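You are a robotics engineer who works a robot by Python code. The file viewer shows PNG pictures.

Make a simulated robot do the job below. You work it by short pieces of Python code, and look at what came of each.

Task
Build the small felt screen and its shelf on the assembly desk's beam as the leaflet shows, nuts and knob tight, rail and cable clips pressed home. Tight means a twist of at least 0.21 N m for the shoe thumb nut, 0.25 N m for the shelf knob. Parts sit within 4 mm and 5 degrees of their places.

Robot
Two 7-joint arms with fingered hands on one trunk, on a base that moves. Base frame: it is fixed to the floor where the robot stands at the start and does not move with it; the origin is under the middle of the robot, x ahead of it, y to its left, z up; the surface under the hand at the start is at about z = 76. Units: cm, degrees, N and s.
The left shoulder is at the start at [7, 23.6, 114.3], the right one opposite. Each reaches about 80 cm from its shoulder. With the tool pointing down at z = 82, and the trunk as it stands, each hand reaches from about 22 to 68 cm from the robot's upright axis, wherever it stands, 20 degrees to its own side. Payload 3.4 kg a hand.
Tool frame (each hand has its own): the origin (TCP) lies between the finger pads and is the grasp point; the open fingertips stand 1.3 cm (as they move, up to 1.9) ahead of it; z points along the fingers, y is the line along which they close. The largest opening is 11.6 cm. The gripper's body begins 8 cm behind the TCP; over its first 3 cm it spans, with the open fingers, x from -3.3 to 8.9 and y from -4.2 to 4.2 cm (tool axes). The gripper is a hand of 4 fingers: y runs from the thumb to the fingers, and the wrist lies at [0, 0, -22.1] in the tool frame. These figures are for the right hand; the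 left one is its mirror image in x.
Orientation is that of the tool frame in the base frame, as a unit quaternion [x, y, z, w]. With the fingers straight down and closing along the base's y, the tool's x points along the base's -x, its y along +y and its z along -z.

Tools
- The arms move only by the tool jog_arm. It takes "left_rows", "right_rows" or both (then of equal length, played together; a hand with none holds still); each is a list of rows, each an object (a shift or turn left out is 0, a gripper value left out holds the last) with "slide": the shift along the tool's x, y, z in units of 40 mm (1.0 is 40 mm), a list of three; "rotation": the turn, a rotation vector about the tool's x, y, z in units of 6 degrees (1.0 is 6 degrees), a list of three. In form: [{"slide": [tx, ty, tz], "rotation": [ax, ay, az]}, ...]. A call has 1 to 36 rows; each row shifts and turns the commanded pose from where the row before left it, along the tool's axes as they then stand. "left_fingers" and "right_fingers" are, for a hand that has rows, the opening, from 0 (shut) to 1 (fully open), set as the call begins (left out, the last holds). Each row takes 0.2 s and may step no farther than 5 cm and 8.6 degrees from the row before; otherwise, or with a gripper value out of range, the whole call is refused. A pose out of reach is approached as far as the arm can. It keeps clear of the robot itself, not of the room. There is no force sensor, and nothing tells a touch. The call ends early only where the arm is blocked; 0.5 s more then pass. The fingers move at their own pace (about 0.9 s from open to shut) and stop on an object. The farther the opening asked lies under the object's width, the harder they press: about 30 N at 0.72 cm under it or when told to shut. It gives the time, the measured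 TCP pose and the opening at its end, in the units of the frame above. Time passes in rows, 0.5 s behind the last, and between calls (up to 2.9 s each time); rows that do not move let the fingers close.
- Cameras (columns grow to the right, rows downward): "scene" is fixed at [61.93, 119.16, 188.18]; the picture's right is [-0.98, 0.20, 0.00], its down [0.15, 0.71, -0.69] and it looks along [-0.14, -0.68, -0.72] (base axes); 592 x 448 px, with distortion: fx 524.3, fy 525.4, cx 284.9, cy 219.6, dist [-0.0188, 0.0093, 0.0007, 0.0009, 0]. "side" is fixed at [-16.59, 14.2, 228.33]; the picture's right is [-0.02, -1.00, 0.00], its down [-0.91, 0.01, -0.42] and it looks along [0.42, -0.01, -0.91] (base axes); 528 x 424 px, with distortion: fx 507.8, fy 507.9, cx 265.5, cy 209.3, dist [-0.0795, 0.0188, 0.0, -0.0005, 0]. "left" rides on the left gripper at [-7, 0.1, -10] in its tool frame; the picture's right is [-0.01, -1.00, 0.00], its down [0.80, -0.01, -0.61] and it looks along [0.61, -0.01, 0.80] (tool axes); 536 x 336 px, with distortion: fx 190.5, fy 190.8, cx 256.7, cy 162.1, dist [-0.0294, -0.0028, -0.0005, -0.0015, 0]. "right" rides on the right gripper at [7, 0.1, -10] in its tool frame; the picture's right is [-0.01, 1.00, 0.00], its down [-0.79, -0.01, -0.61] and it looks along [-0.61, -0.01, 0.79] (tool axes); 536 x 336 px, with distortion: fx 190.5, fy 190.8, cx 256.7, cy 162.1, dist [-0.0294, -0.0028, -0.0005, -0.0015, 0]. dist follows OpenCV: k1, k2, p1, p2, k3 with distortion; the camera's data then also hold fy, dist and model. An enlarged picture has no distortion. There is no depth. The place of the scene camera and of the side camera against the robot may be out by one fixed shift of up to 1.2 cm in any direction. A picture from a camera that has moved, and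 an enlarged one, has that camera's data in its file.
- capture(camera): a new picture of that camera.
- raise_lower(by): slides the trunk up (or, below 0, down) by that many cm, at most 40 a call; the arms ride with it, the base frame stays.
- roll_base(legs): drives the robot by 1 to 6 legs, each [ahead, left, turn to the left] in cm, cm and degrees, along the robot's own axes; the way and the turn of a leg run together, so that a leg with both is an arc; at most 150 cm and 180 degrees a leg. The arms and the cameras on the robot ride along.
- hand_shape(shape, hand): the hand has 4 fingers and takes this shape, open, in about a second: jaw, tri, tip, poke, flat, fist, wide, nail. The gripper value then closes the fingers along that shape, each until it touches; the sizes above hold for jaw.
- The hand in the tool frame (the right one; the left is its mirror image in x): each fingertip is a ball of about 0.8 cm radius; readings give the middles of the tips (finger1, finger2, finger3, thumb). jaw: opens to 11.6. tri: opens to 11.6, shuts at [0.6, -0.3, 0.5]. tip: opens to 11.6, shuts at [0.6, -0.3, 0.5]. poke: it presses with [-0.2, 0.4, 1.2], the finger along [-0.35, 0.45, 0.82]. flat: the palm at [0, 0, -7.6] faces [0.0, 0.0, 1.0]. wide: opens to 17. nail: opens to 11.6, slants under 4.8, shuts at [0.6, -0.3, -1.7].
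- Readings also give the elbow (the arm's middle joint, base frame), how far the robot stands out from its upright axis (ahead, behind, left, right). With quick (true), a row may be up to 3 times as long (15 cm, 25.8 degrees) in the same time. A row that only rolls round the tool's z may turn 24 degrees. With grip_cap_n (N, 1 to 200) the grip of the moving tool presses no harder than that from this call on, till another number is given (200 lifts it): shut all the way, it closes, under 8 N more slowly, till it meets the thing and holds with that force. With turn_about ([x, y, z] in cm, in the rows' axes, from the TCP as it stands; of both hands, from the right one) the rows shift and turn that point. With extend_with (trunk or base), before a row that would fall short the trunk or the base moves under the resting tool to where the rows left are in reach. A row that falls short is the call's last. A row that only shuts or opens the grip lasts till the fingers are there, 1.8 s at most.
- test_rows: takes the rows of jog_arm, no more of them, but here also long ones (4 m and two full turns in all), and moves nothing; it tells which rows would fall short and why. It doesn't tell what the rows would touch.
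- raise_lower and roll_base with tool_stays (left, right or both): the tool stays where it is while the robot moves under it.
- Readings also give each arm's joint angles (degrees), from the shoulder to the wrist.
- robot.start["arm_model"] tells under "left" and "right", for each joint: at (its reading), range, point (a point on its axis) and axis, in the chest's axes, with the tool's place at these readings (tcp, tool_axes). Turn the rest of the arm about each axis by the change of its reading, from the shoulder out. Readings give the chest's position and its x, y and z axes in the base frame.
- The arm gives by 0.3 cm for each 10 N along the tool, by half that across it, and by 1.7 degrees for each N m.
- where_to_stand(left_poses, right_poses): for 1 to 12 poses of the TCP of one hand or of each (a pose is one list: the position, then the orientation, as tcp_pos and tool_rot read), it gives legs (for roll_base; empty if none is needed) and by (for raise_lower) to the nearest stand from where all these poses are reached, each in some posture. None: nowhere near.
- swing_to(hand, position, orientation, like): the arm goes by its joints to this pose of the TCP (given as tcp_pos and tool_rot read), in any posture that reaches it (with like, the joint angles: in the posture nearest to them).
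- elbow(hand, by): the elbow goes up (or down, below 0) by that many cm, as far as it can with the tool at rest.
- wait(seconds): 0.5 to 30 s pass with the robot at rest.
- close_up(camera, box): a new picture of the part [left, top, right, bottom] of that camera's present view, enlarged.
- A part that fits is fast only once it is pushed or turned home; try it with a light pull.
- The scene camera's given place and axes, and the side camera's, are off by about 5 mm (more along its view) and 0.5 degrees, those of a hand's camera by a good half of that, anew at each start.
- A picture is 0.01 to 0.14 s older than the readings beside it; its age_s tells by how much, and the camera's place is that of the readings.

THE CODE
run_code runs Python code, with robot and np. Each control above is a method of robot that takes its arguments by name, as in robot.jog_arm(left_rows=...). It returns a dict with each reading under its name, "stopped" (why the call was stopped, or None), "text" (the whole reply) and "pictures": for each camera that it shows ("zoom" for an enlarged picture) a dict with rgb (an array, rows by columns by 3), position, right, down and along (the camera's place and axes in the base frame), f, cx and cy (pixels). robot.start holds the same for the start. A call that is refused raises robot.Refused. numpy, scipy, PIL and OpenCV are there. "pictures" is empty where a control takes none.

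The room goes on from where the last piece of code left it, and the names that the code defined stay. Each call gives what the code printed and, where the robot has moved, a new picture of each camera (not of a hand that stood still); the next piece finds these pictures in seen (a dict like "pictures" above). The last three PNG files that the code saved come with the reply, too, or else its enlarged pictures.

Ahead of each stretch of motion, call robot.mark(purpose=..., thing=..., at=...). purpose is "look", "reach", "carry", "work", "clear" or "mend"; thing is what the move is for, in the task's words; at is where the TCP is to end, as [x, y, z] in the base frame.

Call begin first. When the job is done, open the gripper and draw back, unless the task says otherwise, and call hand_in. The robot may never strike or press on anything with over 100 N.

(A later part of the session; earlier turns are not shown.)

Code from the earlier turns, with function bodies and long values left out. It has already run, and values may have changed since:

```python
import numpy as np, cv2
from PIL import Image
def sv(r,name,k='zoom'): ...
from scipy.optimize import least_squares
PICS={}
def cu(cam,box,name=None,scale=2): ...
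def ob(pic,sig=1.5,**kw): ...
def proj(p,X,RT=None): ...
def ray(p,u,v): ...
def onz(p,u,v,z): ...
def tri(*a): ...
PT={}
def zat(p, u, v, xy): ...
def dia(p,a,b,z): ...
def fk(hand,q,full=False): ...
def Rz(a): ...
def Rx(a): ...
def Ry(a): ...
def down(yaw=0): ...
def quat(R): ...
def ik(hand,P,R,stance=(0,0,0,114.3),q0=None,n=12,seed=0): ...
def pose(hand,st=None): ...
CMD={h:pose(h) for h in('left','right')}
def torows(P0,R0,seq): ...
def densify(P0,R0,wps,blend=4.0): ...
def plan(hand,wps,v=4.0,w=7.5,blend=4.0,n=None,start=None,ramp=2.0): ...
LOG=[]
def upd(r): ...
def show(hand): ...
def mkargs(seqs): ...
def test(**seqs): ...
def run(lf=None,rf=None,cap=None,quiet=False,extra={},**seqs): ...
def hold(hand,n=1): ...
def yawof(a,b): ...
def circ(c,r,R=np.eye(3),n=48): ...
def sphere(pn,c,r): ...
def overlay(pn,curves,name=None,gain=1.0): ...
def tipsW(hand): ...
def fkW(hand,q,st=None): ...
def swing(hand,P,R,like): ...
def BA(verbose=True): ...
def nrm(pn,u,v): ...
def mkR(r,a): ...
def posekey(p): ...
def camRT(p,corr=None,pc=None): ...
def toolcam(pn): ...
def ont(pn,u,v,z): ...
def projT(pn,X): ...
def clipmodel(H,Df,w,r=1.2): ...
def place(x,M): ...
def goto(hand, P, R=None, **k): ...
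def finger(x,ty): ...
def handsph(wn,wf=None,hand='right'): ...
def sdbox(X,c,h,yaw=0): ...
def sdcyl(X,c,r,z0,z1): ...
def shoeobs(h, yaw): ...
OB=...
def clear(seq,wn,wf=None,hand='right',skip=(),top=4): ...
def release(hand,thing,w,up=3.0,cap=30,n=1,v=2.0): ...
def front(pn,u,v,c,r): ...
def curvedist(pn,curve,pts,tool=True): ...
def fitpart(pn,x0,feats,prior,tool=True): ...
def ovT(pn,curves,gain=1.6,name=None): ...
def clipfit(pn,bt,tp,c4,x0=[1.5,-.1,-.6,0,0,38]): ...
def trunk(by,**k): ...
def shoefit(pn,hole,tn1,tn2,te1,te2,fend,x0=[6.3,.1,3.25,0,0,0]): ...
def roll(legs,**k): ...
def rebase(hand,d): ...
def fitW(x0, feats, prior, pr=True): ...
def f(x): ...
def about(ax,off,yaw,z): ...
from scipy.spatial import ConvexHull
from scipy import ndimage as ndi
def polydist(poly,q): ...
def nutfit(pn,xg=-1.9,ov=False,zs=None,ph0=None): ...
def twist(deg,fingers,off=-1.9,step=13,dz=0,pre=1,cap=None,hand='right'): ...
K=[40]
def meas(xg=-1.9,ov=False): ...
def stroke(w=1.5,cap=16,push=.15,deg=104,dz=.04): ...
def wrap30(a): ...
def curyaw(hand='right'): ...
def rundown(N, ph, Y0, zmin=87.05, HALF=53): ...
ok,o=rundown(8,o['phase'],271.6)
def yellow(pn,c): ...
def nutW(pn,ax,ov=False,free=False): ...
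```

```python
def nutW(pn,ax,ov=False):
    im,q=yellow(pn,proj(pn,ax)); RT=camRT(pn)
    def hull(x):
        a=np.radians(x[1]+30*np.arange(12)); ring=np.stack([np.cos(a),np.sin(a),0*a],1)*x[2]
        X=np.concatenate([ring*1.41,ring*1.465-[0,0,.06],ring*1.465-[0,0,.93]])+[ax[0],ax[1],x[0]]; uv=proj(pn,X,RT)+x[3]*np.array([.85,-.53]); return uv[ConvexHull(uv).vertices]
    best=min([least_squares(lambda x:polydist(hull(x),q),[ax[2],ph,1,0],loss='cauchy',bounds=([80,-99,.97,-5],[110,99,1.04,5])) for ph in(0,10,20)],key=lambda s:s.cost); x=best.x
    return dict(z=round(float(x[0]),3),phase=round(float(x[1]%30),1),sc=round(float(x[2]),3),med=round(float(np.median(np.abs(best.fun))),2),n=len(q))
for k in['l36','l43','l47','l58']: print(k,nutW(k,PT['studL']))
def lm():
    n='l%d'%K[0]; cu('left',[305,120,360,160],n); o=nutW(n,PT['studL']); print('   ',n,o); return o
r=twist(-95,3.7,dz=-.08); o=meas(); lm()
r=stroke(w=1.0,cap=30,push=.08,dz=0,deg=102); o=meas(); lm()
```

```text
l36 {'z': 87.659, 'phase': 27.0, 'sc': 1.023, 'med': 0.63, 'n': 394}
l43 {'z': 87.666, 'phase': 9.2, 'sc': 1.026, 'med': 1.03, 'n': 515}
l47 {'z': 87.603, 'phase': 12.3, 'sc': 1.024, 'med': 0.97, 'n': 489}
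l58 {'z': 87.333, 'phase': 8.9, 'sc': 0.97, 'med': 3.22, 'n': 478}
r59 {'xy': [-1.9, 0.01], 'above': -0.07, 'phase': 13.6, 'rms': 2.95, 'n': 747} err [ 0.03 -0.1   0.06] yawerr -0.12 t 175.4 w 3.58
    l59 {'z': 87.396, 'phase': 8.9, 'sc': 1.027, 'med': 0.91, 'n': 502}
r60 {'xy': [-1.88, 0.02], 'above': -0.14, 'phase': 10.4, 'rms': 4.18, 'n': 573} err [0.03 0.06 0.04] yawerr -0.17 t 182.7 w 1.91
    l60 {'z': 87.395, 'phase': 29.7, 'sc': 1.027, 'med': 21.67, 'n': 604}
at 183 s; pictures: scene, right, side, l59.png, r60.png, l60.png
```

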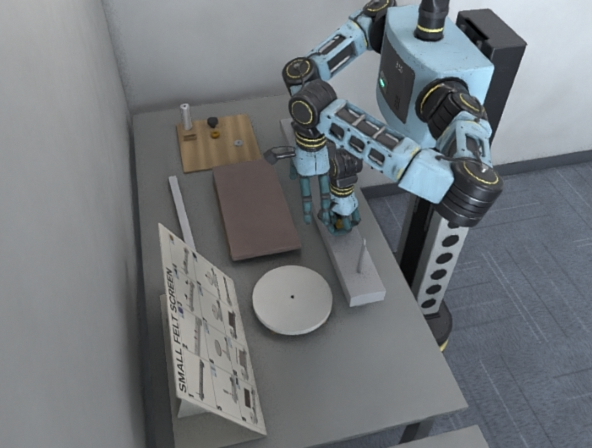

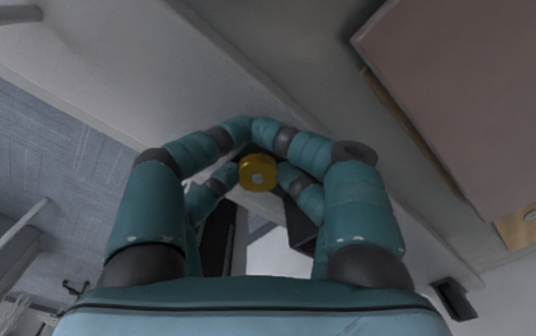

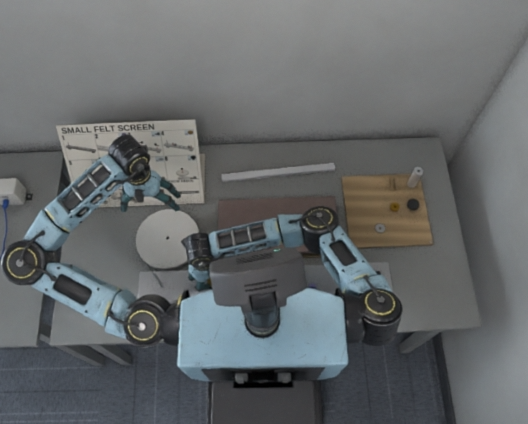

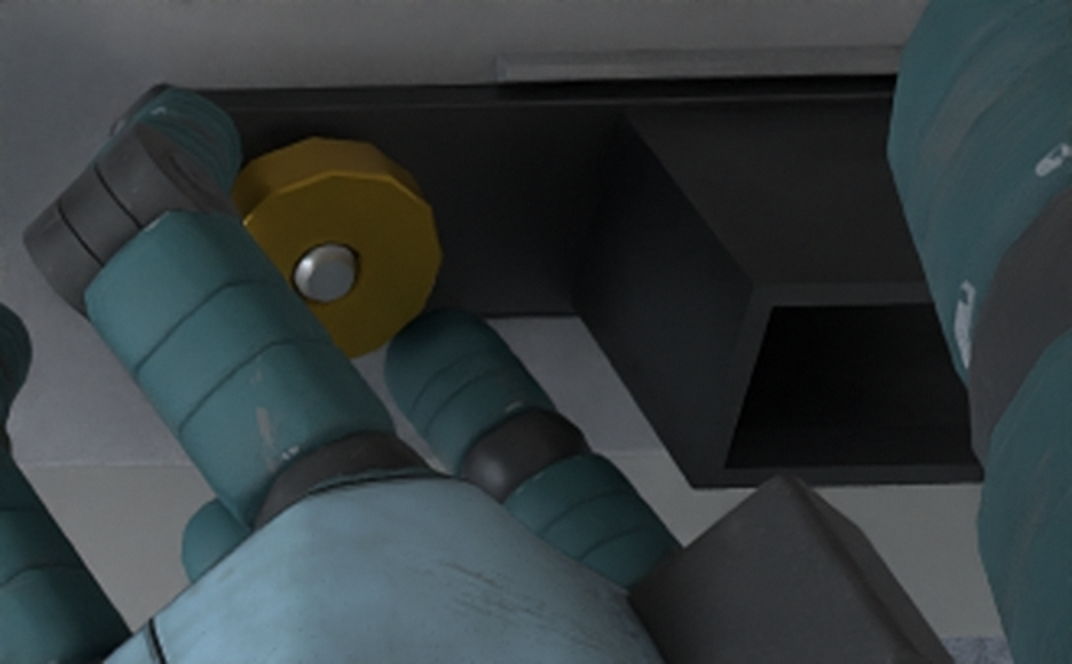

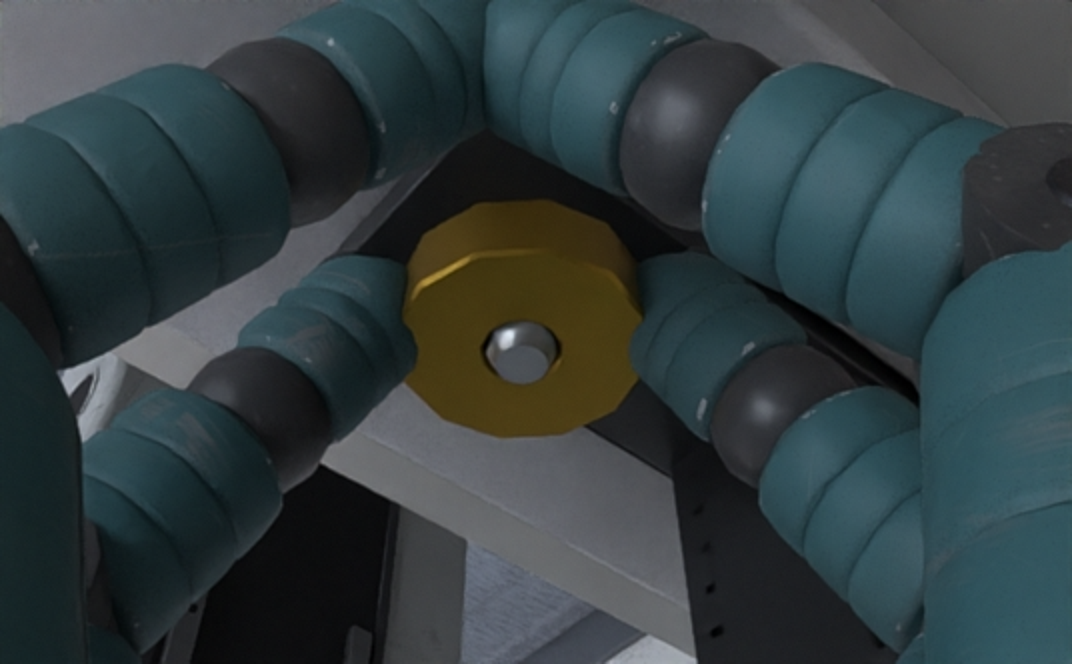

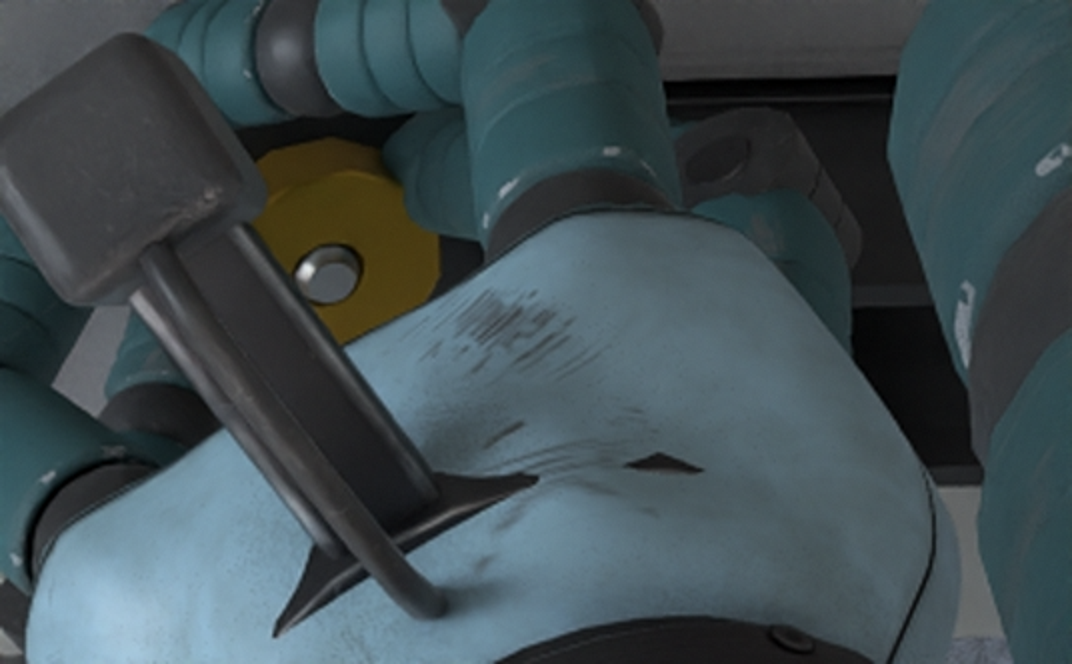

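```python
def rundown(N,deg=104,zmin=87.02,thr=8):
    for i in range(N):
        r=twist(-deg,3.7,dz=-.08); o=meas(); lm()
        dz=.03 if CMD['right'][0][2]>zmin else 0
        r=stroke(push=.08,dz=dz,deg=deg); o2=meas()
        d=wrap30(o2['phase']-o['phase']); print('   slip %.1f (full: %.1f) z %.2f'%(d,wrap30(-deg),CMD['right'][0][2]))
        if r['stopped'] or abs(d)>thr: return False,o2
    return True,o2
print(curyaw())
ok,o=rundown(5,deg=103)
```

```text
221.50000000000003
r61 {'xy': [-1.86, 0.09], 'above': -0.183, 'phase': 24.2, 'rms': 1.86, 'n': 725} err [-0.11 -0.09  0.25] yawerr -0.14 t 188.6 w 3.77
    l61 {'z': 87.361, 'phase': 29.1, 'sc': 1.025, 'med': 0.6, 'n': 392}
r62 {'xy': [-1.87, 0.03], 'above': -0.281, 'phase': 20.7, 'rms': 3.6, 'n': 629} err [0.02 0.07 0.12] yawerr -0.39 t 192.1 w 1.79
   slip -3.5 (full: -13.0) z 87.05
r63 {'xy': [-1.85, 0.06], 'above': -0.205, 'phase': 2.3, 'rms': 1.57, 'n': 730} err [ 0.08 -0.02  0.13] yawerr 0.22 t 195.2 w 3.64
    l63 {'z': 87.317, 'phase': 22.4, 'sc': 1.029, 'med': 0.44, 'n': 398}
r64 {'xy': [-1.95, 0.04], 'above': -0.323, 'phase': 2.7, 'rms': 3.71, 'n': 660} err [0.1  0.13 0.17] yawerr 0.08 t 202.5 w 1.95
   slip 0.4 (full: -13.0) z 87.02
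r65 {'xy': [-1.84, 0.04], 'above': -0.286, 'phase': 16.5, 'rms': 1.5, 'n': 722} err [ 0.12 -0.06  0.2 ] yawerr -0.14 t 205.6 w 3.8
    l65 {'z': 87.295, 'phase': 7.7, 'sc': 1.027, 'med': 0.52, 'n': 391}
r66 {'xy': [-1.86, 0.06], 'above': -0.409, 'phase': 19.1, 'rms': 4.9, 'n': 618} err [0.06 0.11 0.21] yawerr 0.08 t 209.5 w 1.85
   slip 2.6 (full: -13.0) z 86.99
r67 {'xy': [-1.9, 0.03], 'above': -0.375, 'phase': 29.0, 'rms': 2.09, 'n': 730} err [-0.07 -0.09  0.26] yawerr -0.03 t 212.6 w 3.77
    l67 {'z': 87.264, 'phase': 25.2, 'sc': 1.023, 'med': 0.5, 'n': 415}
r68 {'xy': [-1.81, 0.03], 'above': -0.506, 'phase': 5.5, 'rms': 4.03, 'n': 629} err [ 0.07 -0.04  0.31] yawerr 0.70 t 216.1 w 1.83
   slip 6.5 (full: -13.0) z 86.96
r69 {'xy': [-1.85, 0.04], 'above': -0.355, 'phase': 18.3, 'rms': 1.49, 'n': 724} err [-0.01 -0.04  0.31] yawerr -0.03 t 219.2 w 3.77
    l69 {'z': 87.247, 'phase': 5.4, 'sc': 1.027, 'med': 1.01, 'n': 578}
r70 {'xy': [-1.79, 0.0], 'above': -0.52, 'phase': 7.3, 'rms': 5.39, 'n': 660} err [ 0.   -0.09  0.23] yawerr 0.70 t 226.5 w 2.04
   slip -11.0 (full: -13.0) z 86.93
at 226 s; pictures: scene, side, r69.png, l69.png, r70.png
```

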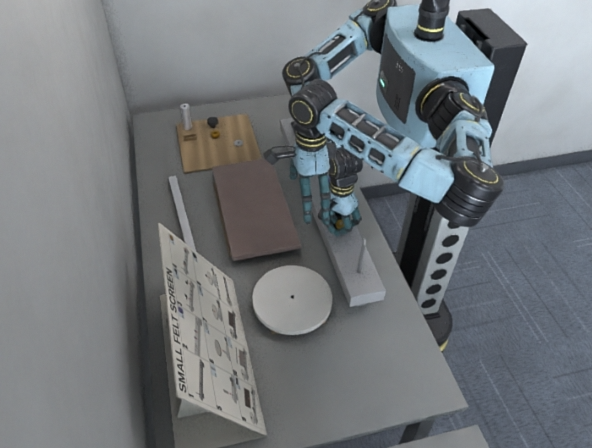

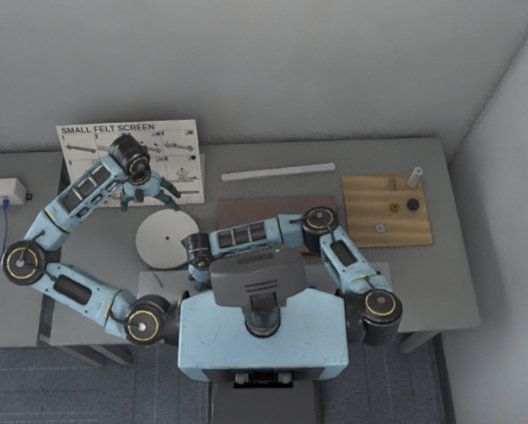

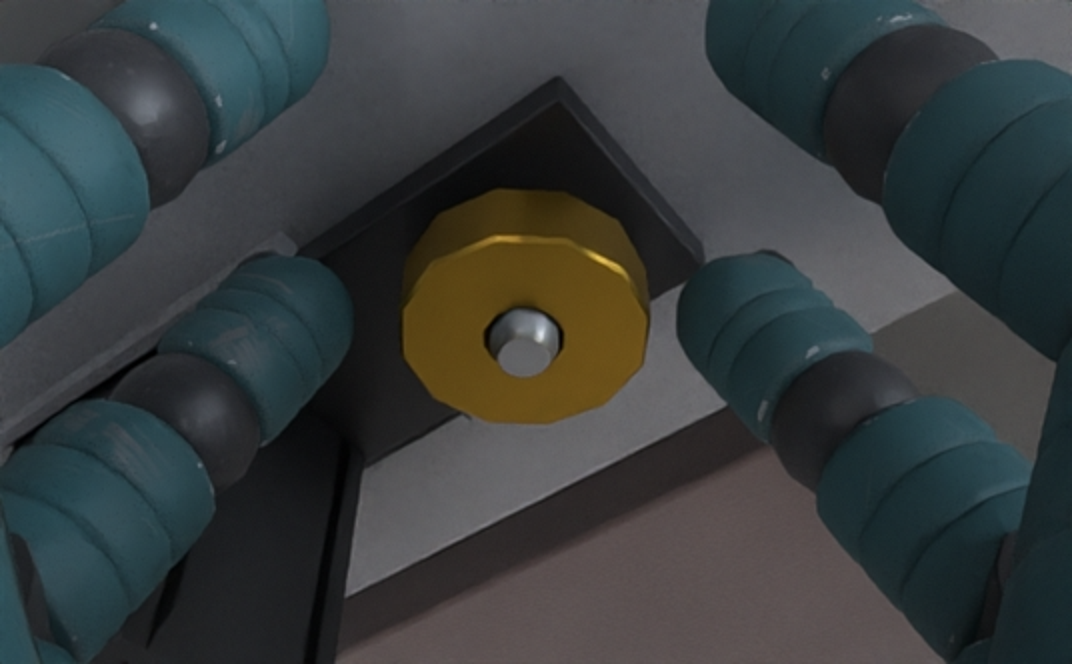

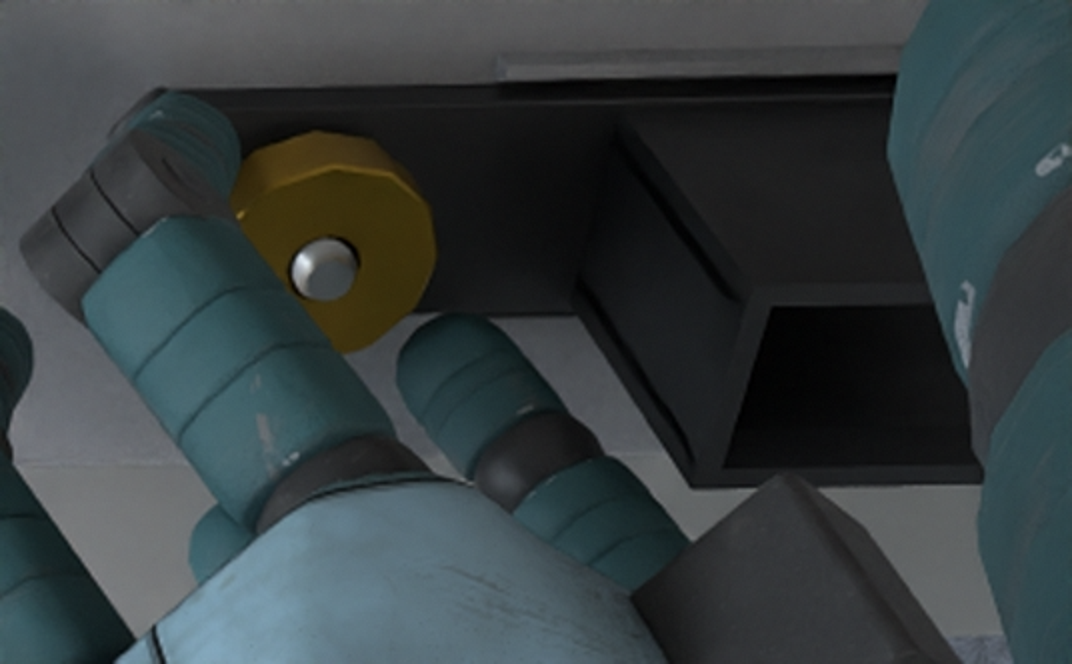

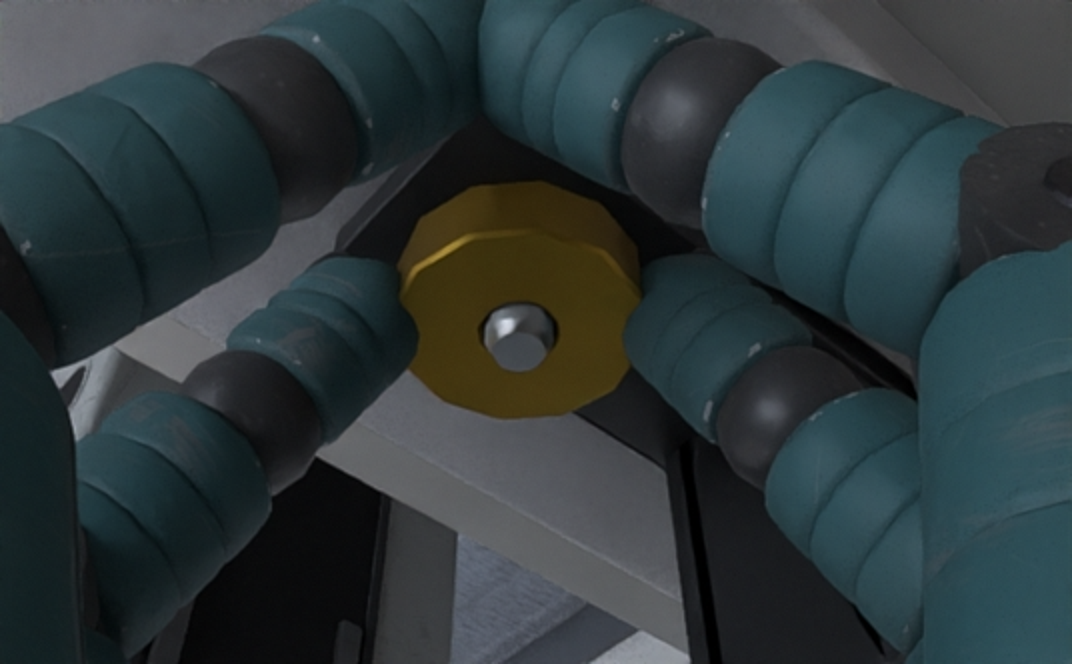

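```python
def edgefit(pn,a,b,hw=12,n=60):
    p=PICS[pn]; g=cv2.GaussianBlur(cv2.resize(p['rgb'],None,fx=2,fy=2,interpolation=cv2.INTER_CUBIC).astype(np.float32).mean(2),(0,0),1.5)
    a=np.array(a,float);b=np.array(b,float); d=(b-a)/np.linalg.norm(b-a); nn=np.array([-d[1],d[0]]); t=np.arange(-hw,hw+.01,.25); pts=[]
    for k in np.linspace(0,1,n):
        c=a+(b-a)*k; q=c+t[:,None]*nn; v=ndi.map_coordinates(g,[q[:,1],q[:,0]],order=1); gr=np.abs(np.gradient(ndi.gaussian_filter1d(v,3))); i=gr.argmax(); w=np.where(np.abs(t-t[i])<2.5,gr,0)**2; pts.append(c+nn*(w@t)/w.sum())
    pts=np.array(pts); l=cv2.fitLine(pts.astype(np.float32),cv2.DIST_HUBER,0,.001,.001).ravel(); dd=l[:2]*np.sign(l[:2]@d); c=l[2:]
    return c+dd*((a-c)@dd),c+dd*((b-c)@dd)
for k in['r60','r62','r64','r66','r68','r70']:
    a,b=edgefit(k,(345,468),(640,610),hw=22); A=ont(k,*a,2.2); B=ont(k,*b,2.2)
    print(k,'beam edge angle in the hand %.2f'%np.degrees(np.arctan2(*(B-A)[[1,0]])),A[:2],'TCP',PICS[k]['tcp'])
print([l['right_joint angles'][6] for l in LOG[-12:]])
```

```text
r60 beam edge angle in the hand 130.02 [-6.59 -2.79] TCP [28.15 29.93 87.12]
r62 beam edge angle in the hand 129.70 [-6.45 -2.72] TCP [28.14 29.94 87.17]
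r64 beam edge angle in the hand 130.30 [-6.61 -2.8 ] TCP [28.22 30.   87.19]
r66 beam edge angle in the hand 130.01 [-6.53 -2.76] TCP [28.18 29.98 87.2 ]
r68 beam edge angle in the hand 130.51 [-6.45 -2.72] TCP [28.19 29.83 87.27]
r70 beam edge angle in the hand 130.68 [-6.52 -2.75] TCP [28.12 29.78 87.16]
[-125.4, -30.6, -126.1, -31.0, -126.7, -31.1, -126.3, -30.9, -126.5, -31.9, -126.5, -31.4]
at 226 s; pictures: none, as the robot has not moved
```

```python
rebase('right',[0,0,.27])
AX=CMD['right'][0]+CMD['right'][1]@[-1.9,0,0]; print(AX,curyaw())
s=[about(AX,(-1.9,0),y,z) for y,z in zip(np.linspace(221.5,286,9)[1:],np.linspace(87.2,87.05,9)[1:])]
r=run(right=hold('right',1)+s,rf=3.7/11.6,cap=30); o=meas()
r=run(right=hold('right',2),rf=0,cap=200); o=meas()
s=[about(AX,(-1.9,0),y,87.05) for y in np.linspace(286,248,7)[1:]]
r=run(right=s); o=meas()
```

```text
[26.69 28.61 87.2 ] 221.50000000000003
right t 229.5 P [26.21 30.4  87.06] err [ 0.04 -0.04  0.01] rot err(base) [-0.18  0.14 -0.15] w 3.7 stopped None
   q [72.4, -16.5, -103.9, 85.0, -106.2, 80.4, -91.0] elbow [31.21, 0.87, 114.94] chest [0.3, 14.28, 123.57]
   tips [[1.95, 2.71, 0.48], [-1.92, 2.64, 0.51], [-1.9, -2.74, 0.5], [1.96, -2.71, 0.47]]
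r71 {'xy': [-1.84, 0.06], 'above': -0.131, 'phase': 11.5, 'rms': 5.27, 'n': 737} err [ 0.04 -0.04  0.01] yawerr -0.15 t 229.5 w 3.7
right t 234.9 P [26.24 30.42 86.98] err [ 0.07 -0.02 -0.07] rot err(base) [-0.27  0.21 -0.31] w 0.46 stopped None
   q [72.4, -16.5, -103.9, 85.0, -106.3, 80.3, -91.0] elbow [30.66, 0.9, 114.96] chest [0.32, 14.28, 123.57]
   tips [[1.92, 0.59, 0.43], [-1.88, 1.89, 0.42], [-1.88, -1.78, 0.37], [1.98, -0.3, 0.41]]
r72 {'xy': [-1.77, 0.0], 'above': -0.003, 'phase': 11.6, 'rms': 5.26, 'n': 566} err [ 0.07 -0.02 -0.07] yawerr -0.31 t 234.9 w 0.46
right t 236.7 P [27.53 30.31 87.01] err [ 0.13 -0.07 -0.04] rot err(base) [-0.19  0.29  0.81] w 0.46 stopped None
   q [70.4, -15.3, -101.8, 83.8, -108.3, 82.0, -56.7] elbow [31.13, 0.43, 114.7] chest [0.32, 14.31, 123.57]
   tips [[1.92, 0.59, 0.43], [-1.87, 1.95, 0.43], [-1.88, -1.78, 0.37], [1.98, -0.3, 0.41]]
r73 {'xy': [-1.73, 0.03], 'above': -0.081, 'phase': 25.7, 'rms': 4.31, 'n': 605} err [ 0.13 -0.07 -0.04] yawerr 0.81 t 236.7 w 0.46
at 237 s; pictures: scene, right, side, r71.png, r72.png, r73.png
```

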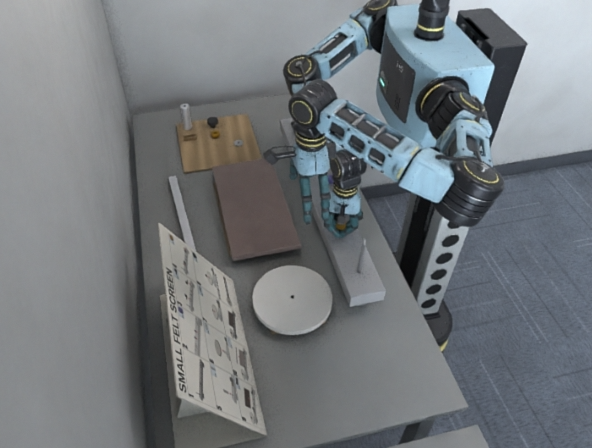

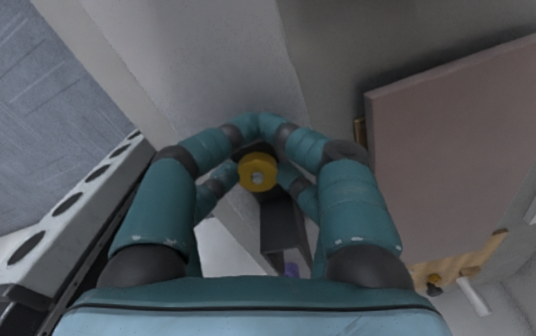

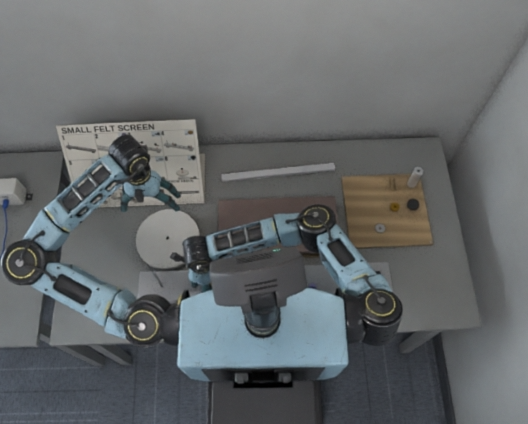

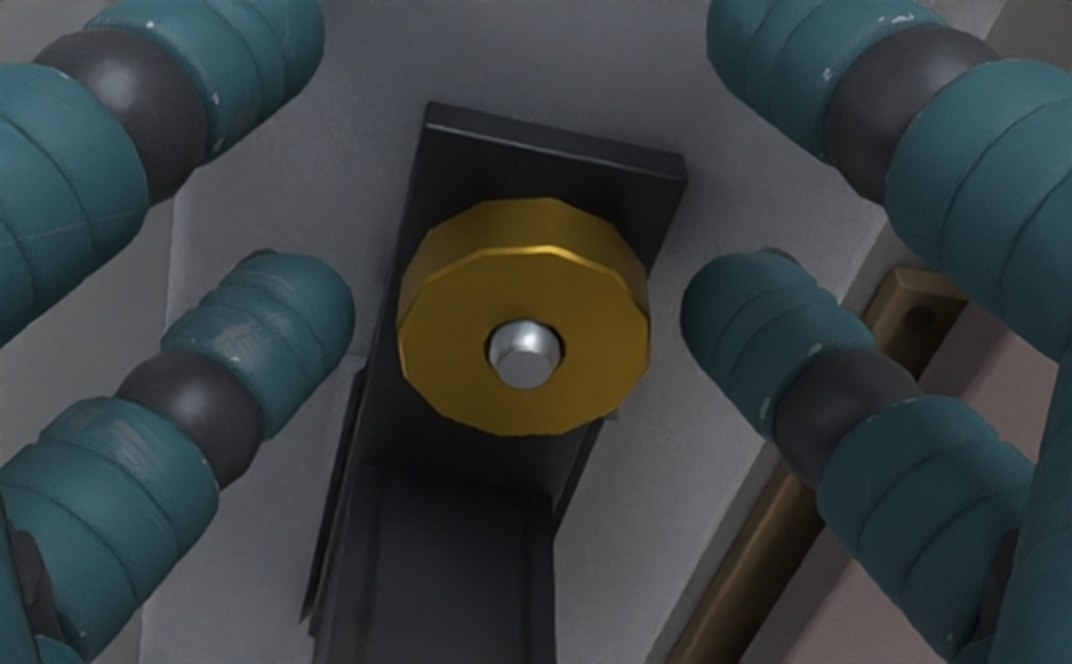

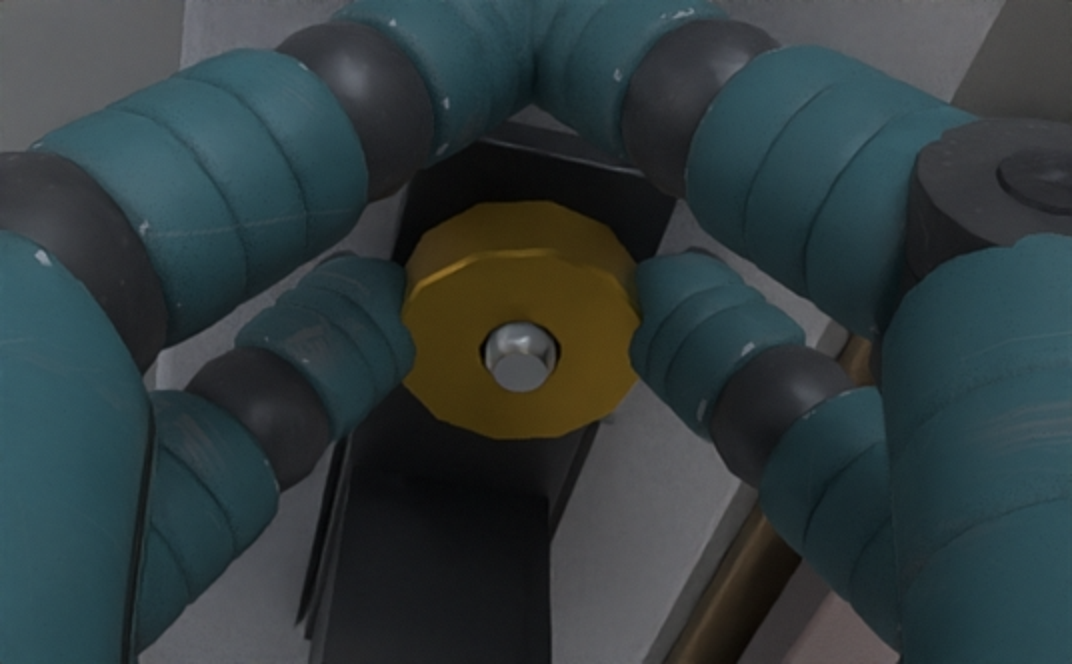

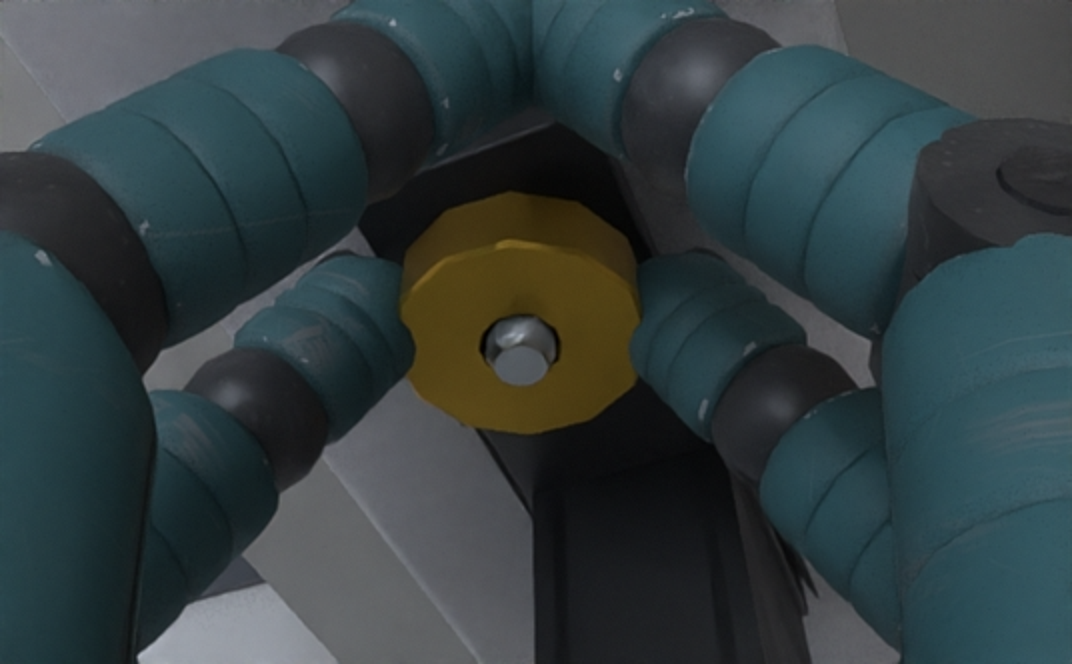

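```python
OB['nut1']=lambda X:sdcyl(X,PT['studL'],1.5,85.6,87)
P0,R0=CMD['right']; start=(P0+[0,0,4.5],R0)
Rg=down(150); Pg=PT['nut2'].copy(); Pg[2]=78.25
s1=plan('right',[((36,10,95),down(215)),((51,-24,88),down(158)),(Pg+[0,0,5],Rg)],blend=6,start=start)
print(len(s1),clear(s1,2.6)); print(clear([(Pg+[0,0,h],Rg) for h in range(6)],2.6))
Rp=down(115.6); Ph=PT['studR'].copy(); Ph[2]=94
s2=[(Pg,Rg),(Pg+[0,0,9],Rg),(np.array([40,-23,94]),down(130)),(Ph,Rp),(Ph-[0,0,6.5],Rp)]
s3=[about(PT['studR'],(-1.9,0),y,87.2) for y in(143,110,75,40,91)]
s4=[(np.array([28,-20.4,93]),down(91)),(np.array([45,-25,93]),down(91)),(np.array([30,10,95]),down(91))]
r=test(right=[start]+s1[::2]+s2+s3+s4)
for st in[(0.3,14.3,0,123.5),(0.3,8,0,123.5),(0.3,4,0,123.5),(3,10,15,123.5)]:
    print(st)
    for P,R in [s2[0],s2[3],s2[4]]+s3[:4:3]: 
        e,m,q=ik('right',P,R,st,q0=[60,60,-90,130,-105,80,50],n=1); print('  ',P,'err %.2f m %.0f'%(e,m),q.round(0))
```

```text
19 [('sh1', 1.02), ('knob', 2.53), ('studL', 3.18), ('nut1', 3.41)]
[('knob', -0.61), ('tray', 0.1), ('nut2', 0.53), ('table', 0.85)]
every row is in reach
right fingertips at the last pose, as now bent (base frame): [[29.5, 8.1, 94.6], [28.1, 11.9, 94.5], [31.8, 11.9, 94.6], [30.4, 8.1, 94.6]]
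(0.3, 14.3, 0, 123.5)
   [ 54.16 -29.37  78.25] err 0.00 m 38 [ 61.  42. -84.  40. -94.  65. -63.]
   [ 28.11 -18.53  94.  ] err 0.00 m 2 [  48.  102.  -69.  142. -101.   72.   19.]
   [ 28.11 -18.53  87.5 ] err 0.00 m 8 [  27.   95.  -61.  136. -113.   64.   23.]
   [ 29.63 -19.68  87.2 ] err 0.00 m 12 [  25.   94.  -58.  132. -111.   64.   -8.]
   [ 26.66 -19.75  87.2 ] err 0.00 m 7 [  20.  100.  -58.  137. -113.   58.   97.]
(0.3, 8, 0, 123.5)
   [ 54.16 -29.37  78.25] err 0.00 m 50 [ 62.  42. -86.  53. -97.  65. -49.]
   [ 28.11 -18.53  94.  ] err 0.77 m 0 [  25.   85.  -44.  144. -107.   83.   32.]
   [ 28.11 -18.53  87.5 ] err 0.00 m 4 [  43.   83.  -76.  140. -119.   74.   35.]
   [ 29.63 -19.68  87.2 ] err 0.00 m 8 [  45.   83.  -77.  136. -117.   73.    4.]
   [ 26.66 -19.75  87.2 ] err 0.00 m 2 [  21.   87.  -56.  142. -121.   71.  109.]
(0.3, 4, 0, 123.5)
   [ 54.16 -29.37  78.25] err 0.00 m 49 [ 63.  41. -88.  57. -99.  66. -42.]
   [ 28.11 -18.53  94.  ] err 0.93 m 0 [  34.   73.  -52.  144. -111.   92.   40.]
   [ 28.11 -18.53  87.5 ] err 0.00 m 4 [  51.   74.  -85.  140. -122.   78.   43.]
   [ 29.63 -19.68  87.2 ] err 0.00 m 7 [  51.   75.  -83.  137. -120.   77.   12.]
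   [ 26.66 -19.75  87.2 ] err 0.00 m 2 [  32.   78.  -68.  142. -124.   78.  116.]
(3, 10, 15, 123.5)
   [ 54.16 -29.37  78.25] err 0.00 m 59 [ 48.  76. -82.  78. -93.  56. -43.]
   [ 28.11 -18.53  94.  ] err 5.82 m 0 [-17. 147. -43. 144. -57.  13.  -4.]
   [ 28.11 -18.53  87.5 ] err 2.85 m 0 [ -11.  120.  -50.  144. -125.   31.   50.]
   [ 29.63 -19.68  87.2 ] err 1.44 m 0 [   2.  118.  -59.  144. -122.   35.   16.]
   [ 26.66 -19.75  87.2 ] err 2.99 m 0 [  -5.  120.  -60.  144. -129.   29.  124.]
at 237 s; pictures: scene, side
```

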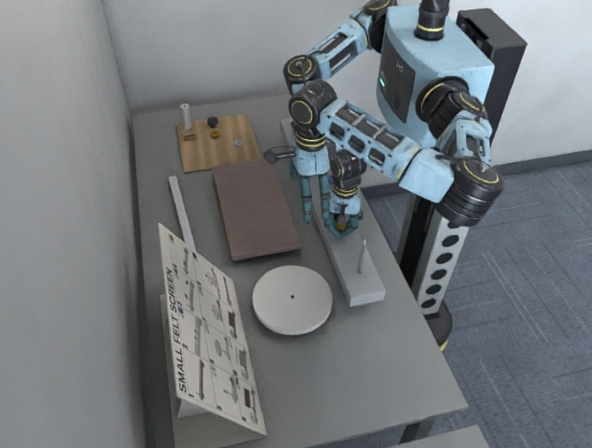

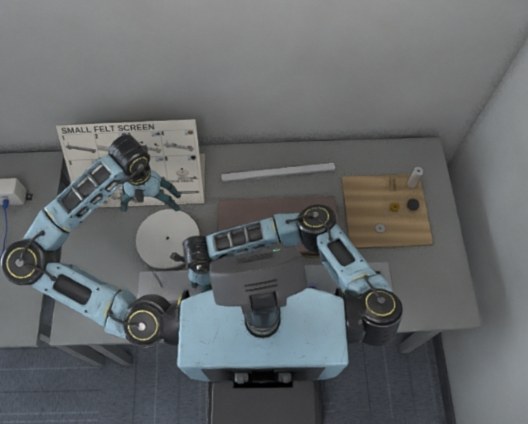

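```python
release('right','shoe thumb nut',3.7,up=4.5,cap=12)
cu('left',[305,120,360,160],'l74'); print(nutW('l74',PT['studL']))
Rg=down(100); Pg=PT['nut2'].copy(); Pg[2]=78.25
s1=plan('right',[((36,10,95),down(195)),((51,-24,88),down(112)),(Pg+[0,0,5],Rg)],blend=6,w=8.4)
print(len(s1),clear(s1,3.0)); print(clear([(Pg+[0,0,h],Rg) for h in range(6)],2.6))
r=test(right=s1+[(Pg,Rg)])
if 'every row' in r['text']:
    robot.mark(purpose='reach',thing='shoe thumb nut',at=Pg.round(1).tolist())
    r=run(right=s1,rf=2.6/11.6)
    p=cu('right',[170,0,350,160],'r75_a')
    overlay('r75_a',[circ(PT['nut2'],1.46),circ(PT['nut2'],.43),circ(PT['nut2']-[0,0,1],1.46),circ(PT['knob'],1.9)],gain=1.4)
```

```text
right t 238.8 P [27.45 30.44 91.49] err [ 0.05  0.06 -0.06] rot err(base) [-0.13  0.19 -0.02] w 3.68 stopped None
   q [73.3, -14.7, -96.3, 87.5, -106.0, 87.5, -54.6] elbow [31.52, -0.11, 116.08] chest [0.31, 14.27, 123.58]
   tips [[1.89, 2.6, 0.48], [-1.82, 2.72, 0.56], [-1.91, -2.73, 0.55], [1.95, -2.61, 0.52]]
{'z': 87.265, 'phase': 14.0, 'sc': 1.017, 'med': 0.83, 'n': 469}
21 [('sh1', 0.95), ('knob', 3.0), ('studL', 3.24), ('nut1', 3.41)]
[('tray', 0.1), ('nut2', 0.53), ('table', 0.85), ('knob', 1.26)]
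every row is in reach
right fingertips at the last pose, as now bent (base frame): [[51.9, -31.7, 77.7], [51.1, -28.0, 77.7], [56.5, -27.1, 77.7], [57.0, -30.8, 77.7]]
right t 244.5 P [ 54.15 -29.47  83.29] err [-0.01 -0.1   0.04] rot err(base) [ 0.06  0.25 -0.02] w 2.66 stopped None
   q [64.0, 49.4, -80.2, 53.6, -97.6, 72.0, -6.0] elbow [25.0, -28.62, 115.33] chest [0.32, 14.01, 123.56]
   tips [[1.9, 2.11, 0.45], [-1.88, 2.11, 0.37], [-1.89, -2.12, 0.51], [1.84, -2.1, 0.4]]
at 244 s; pictures: scene, right, side, l74.png, r75_a.png, ov_r75_a.png
```

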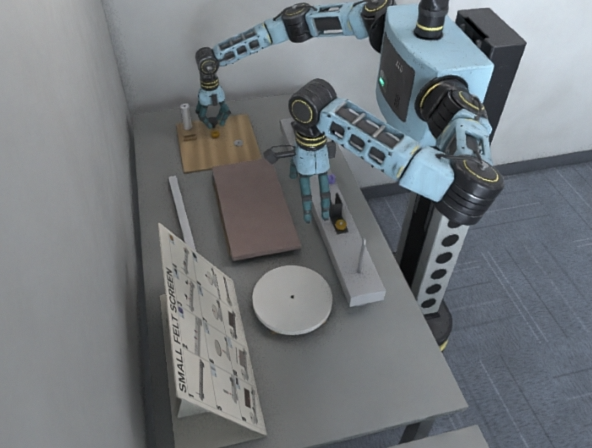

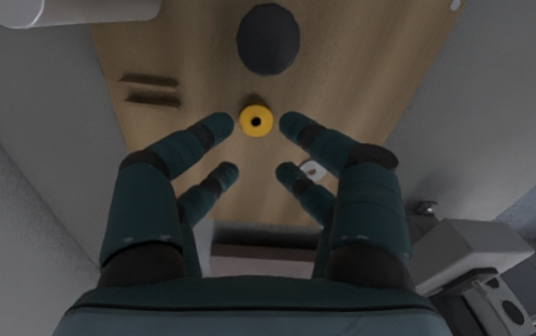

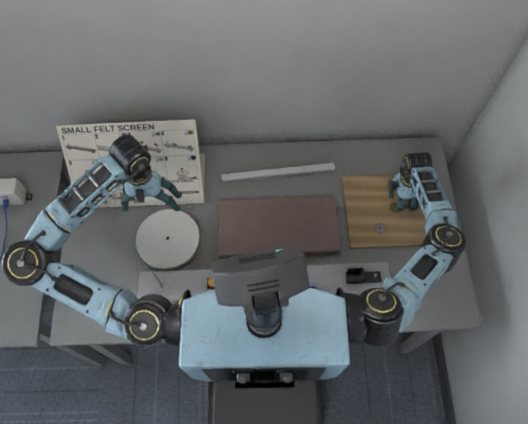

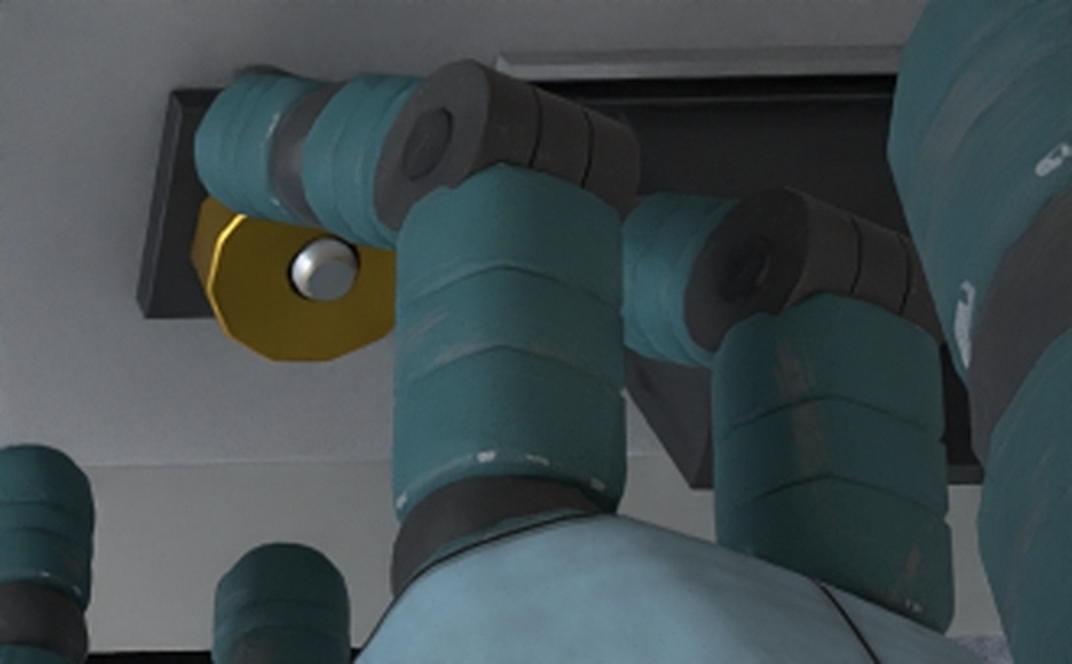

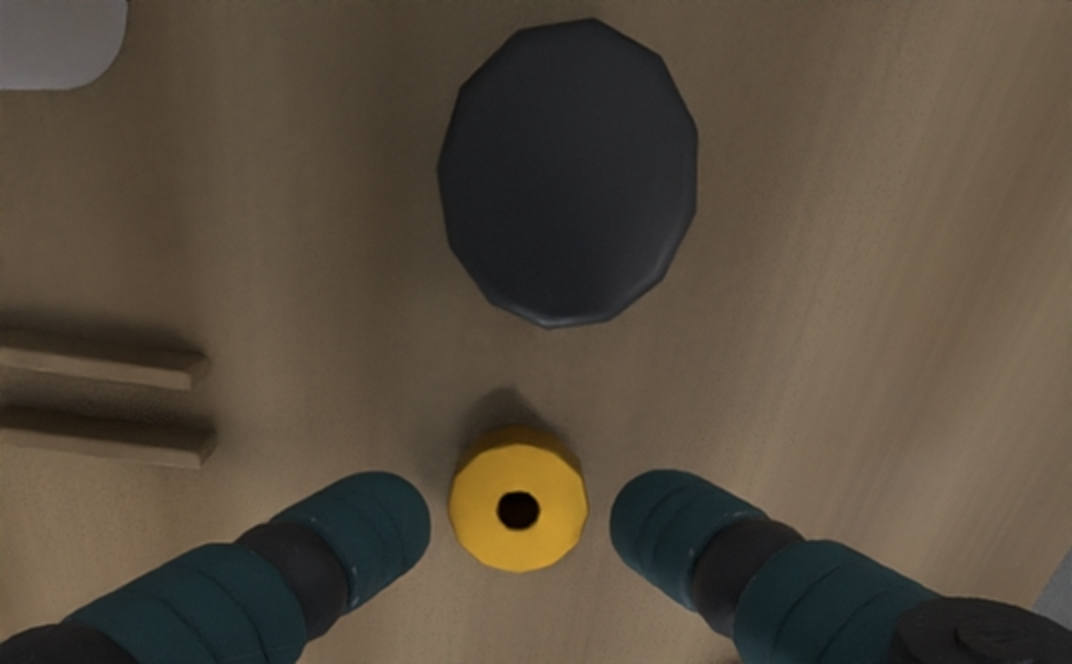

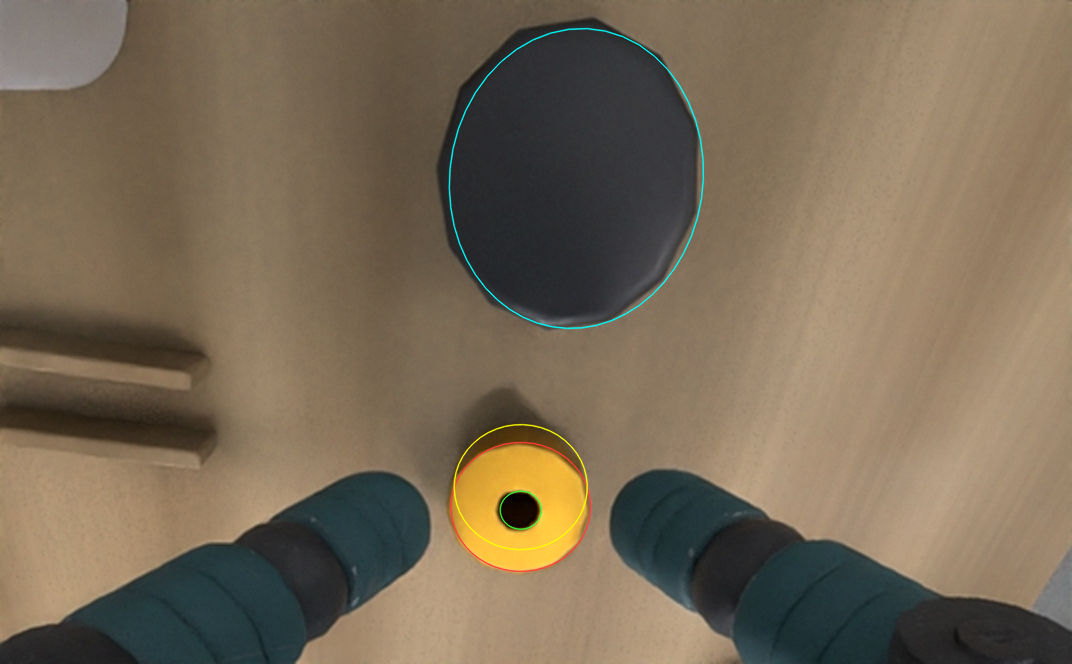

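```python
ob('r75_a',1.5,nut2=(518,510))
nw=onz('r75_a',518,510,78.34); print(nw)
Pg=nw.copy(); Pg[2]=78.27
r=run(right=goto('right',Pg,Rg,v=2.2)); print(pose('right')[0]-Pg)
r=run(right=hold('right',2),rf=0,cap=14)
p=cu('right',[200,95,320,205],'r76_a')
```

```text
[ 54.21 -29.36  78.34]
right t 245.9 P [ 54.34 -29.31  78.33] err [ 0.12 -0.05  0.1 ] rot err(base) [ 0.22  0.26 -0.02] w 2.66 stopped None
   q [60.1, 41.9, -80.2, 41.1, -96.7, 66.6, -11.3] elbow [26.38, -25.57, 112.83] chest [0.33, 14.03, 123.56]
   tips [[1.9, 2.11, 0.45], [-1.88, 2.11, 0.37], [-1.89, -2.12, 0.51], [1.84, -2.1, 0.4]]
[0.13 0.05 0.06]
right t 247.5 P [ 54.35 -29.31  78.28] err [ 0.13 -0.05  0.05] rot err(base) [ 0.22  0.26 -0.02] w 0.42 stopped None
   q [60.0, 41.9, -80.2, 41.2, -96.8, 66.5, -11.3] elbow [26.38, -25.57, 112.83] chest [0.35, 14.01, 123.56]
   tips [[1.92, 0.63, 0.29], [-1.89, 0.69, 0.28], [-1.92, -0.47, 0.23], [1.91, -0.7, 0.31]]
at 248 s; pictures: scene, right, side, r76_a.png
```

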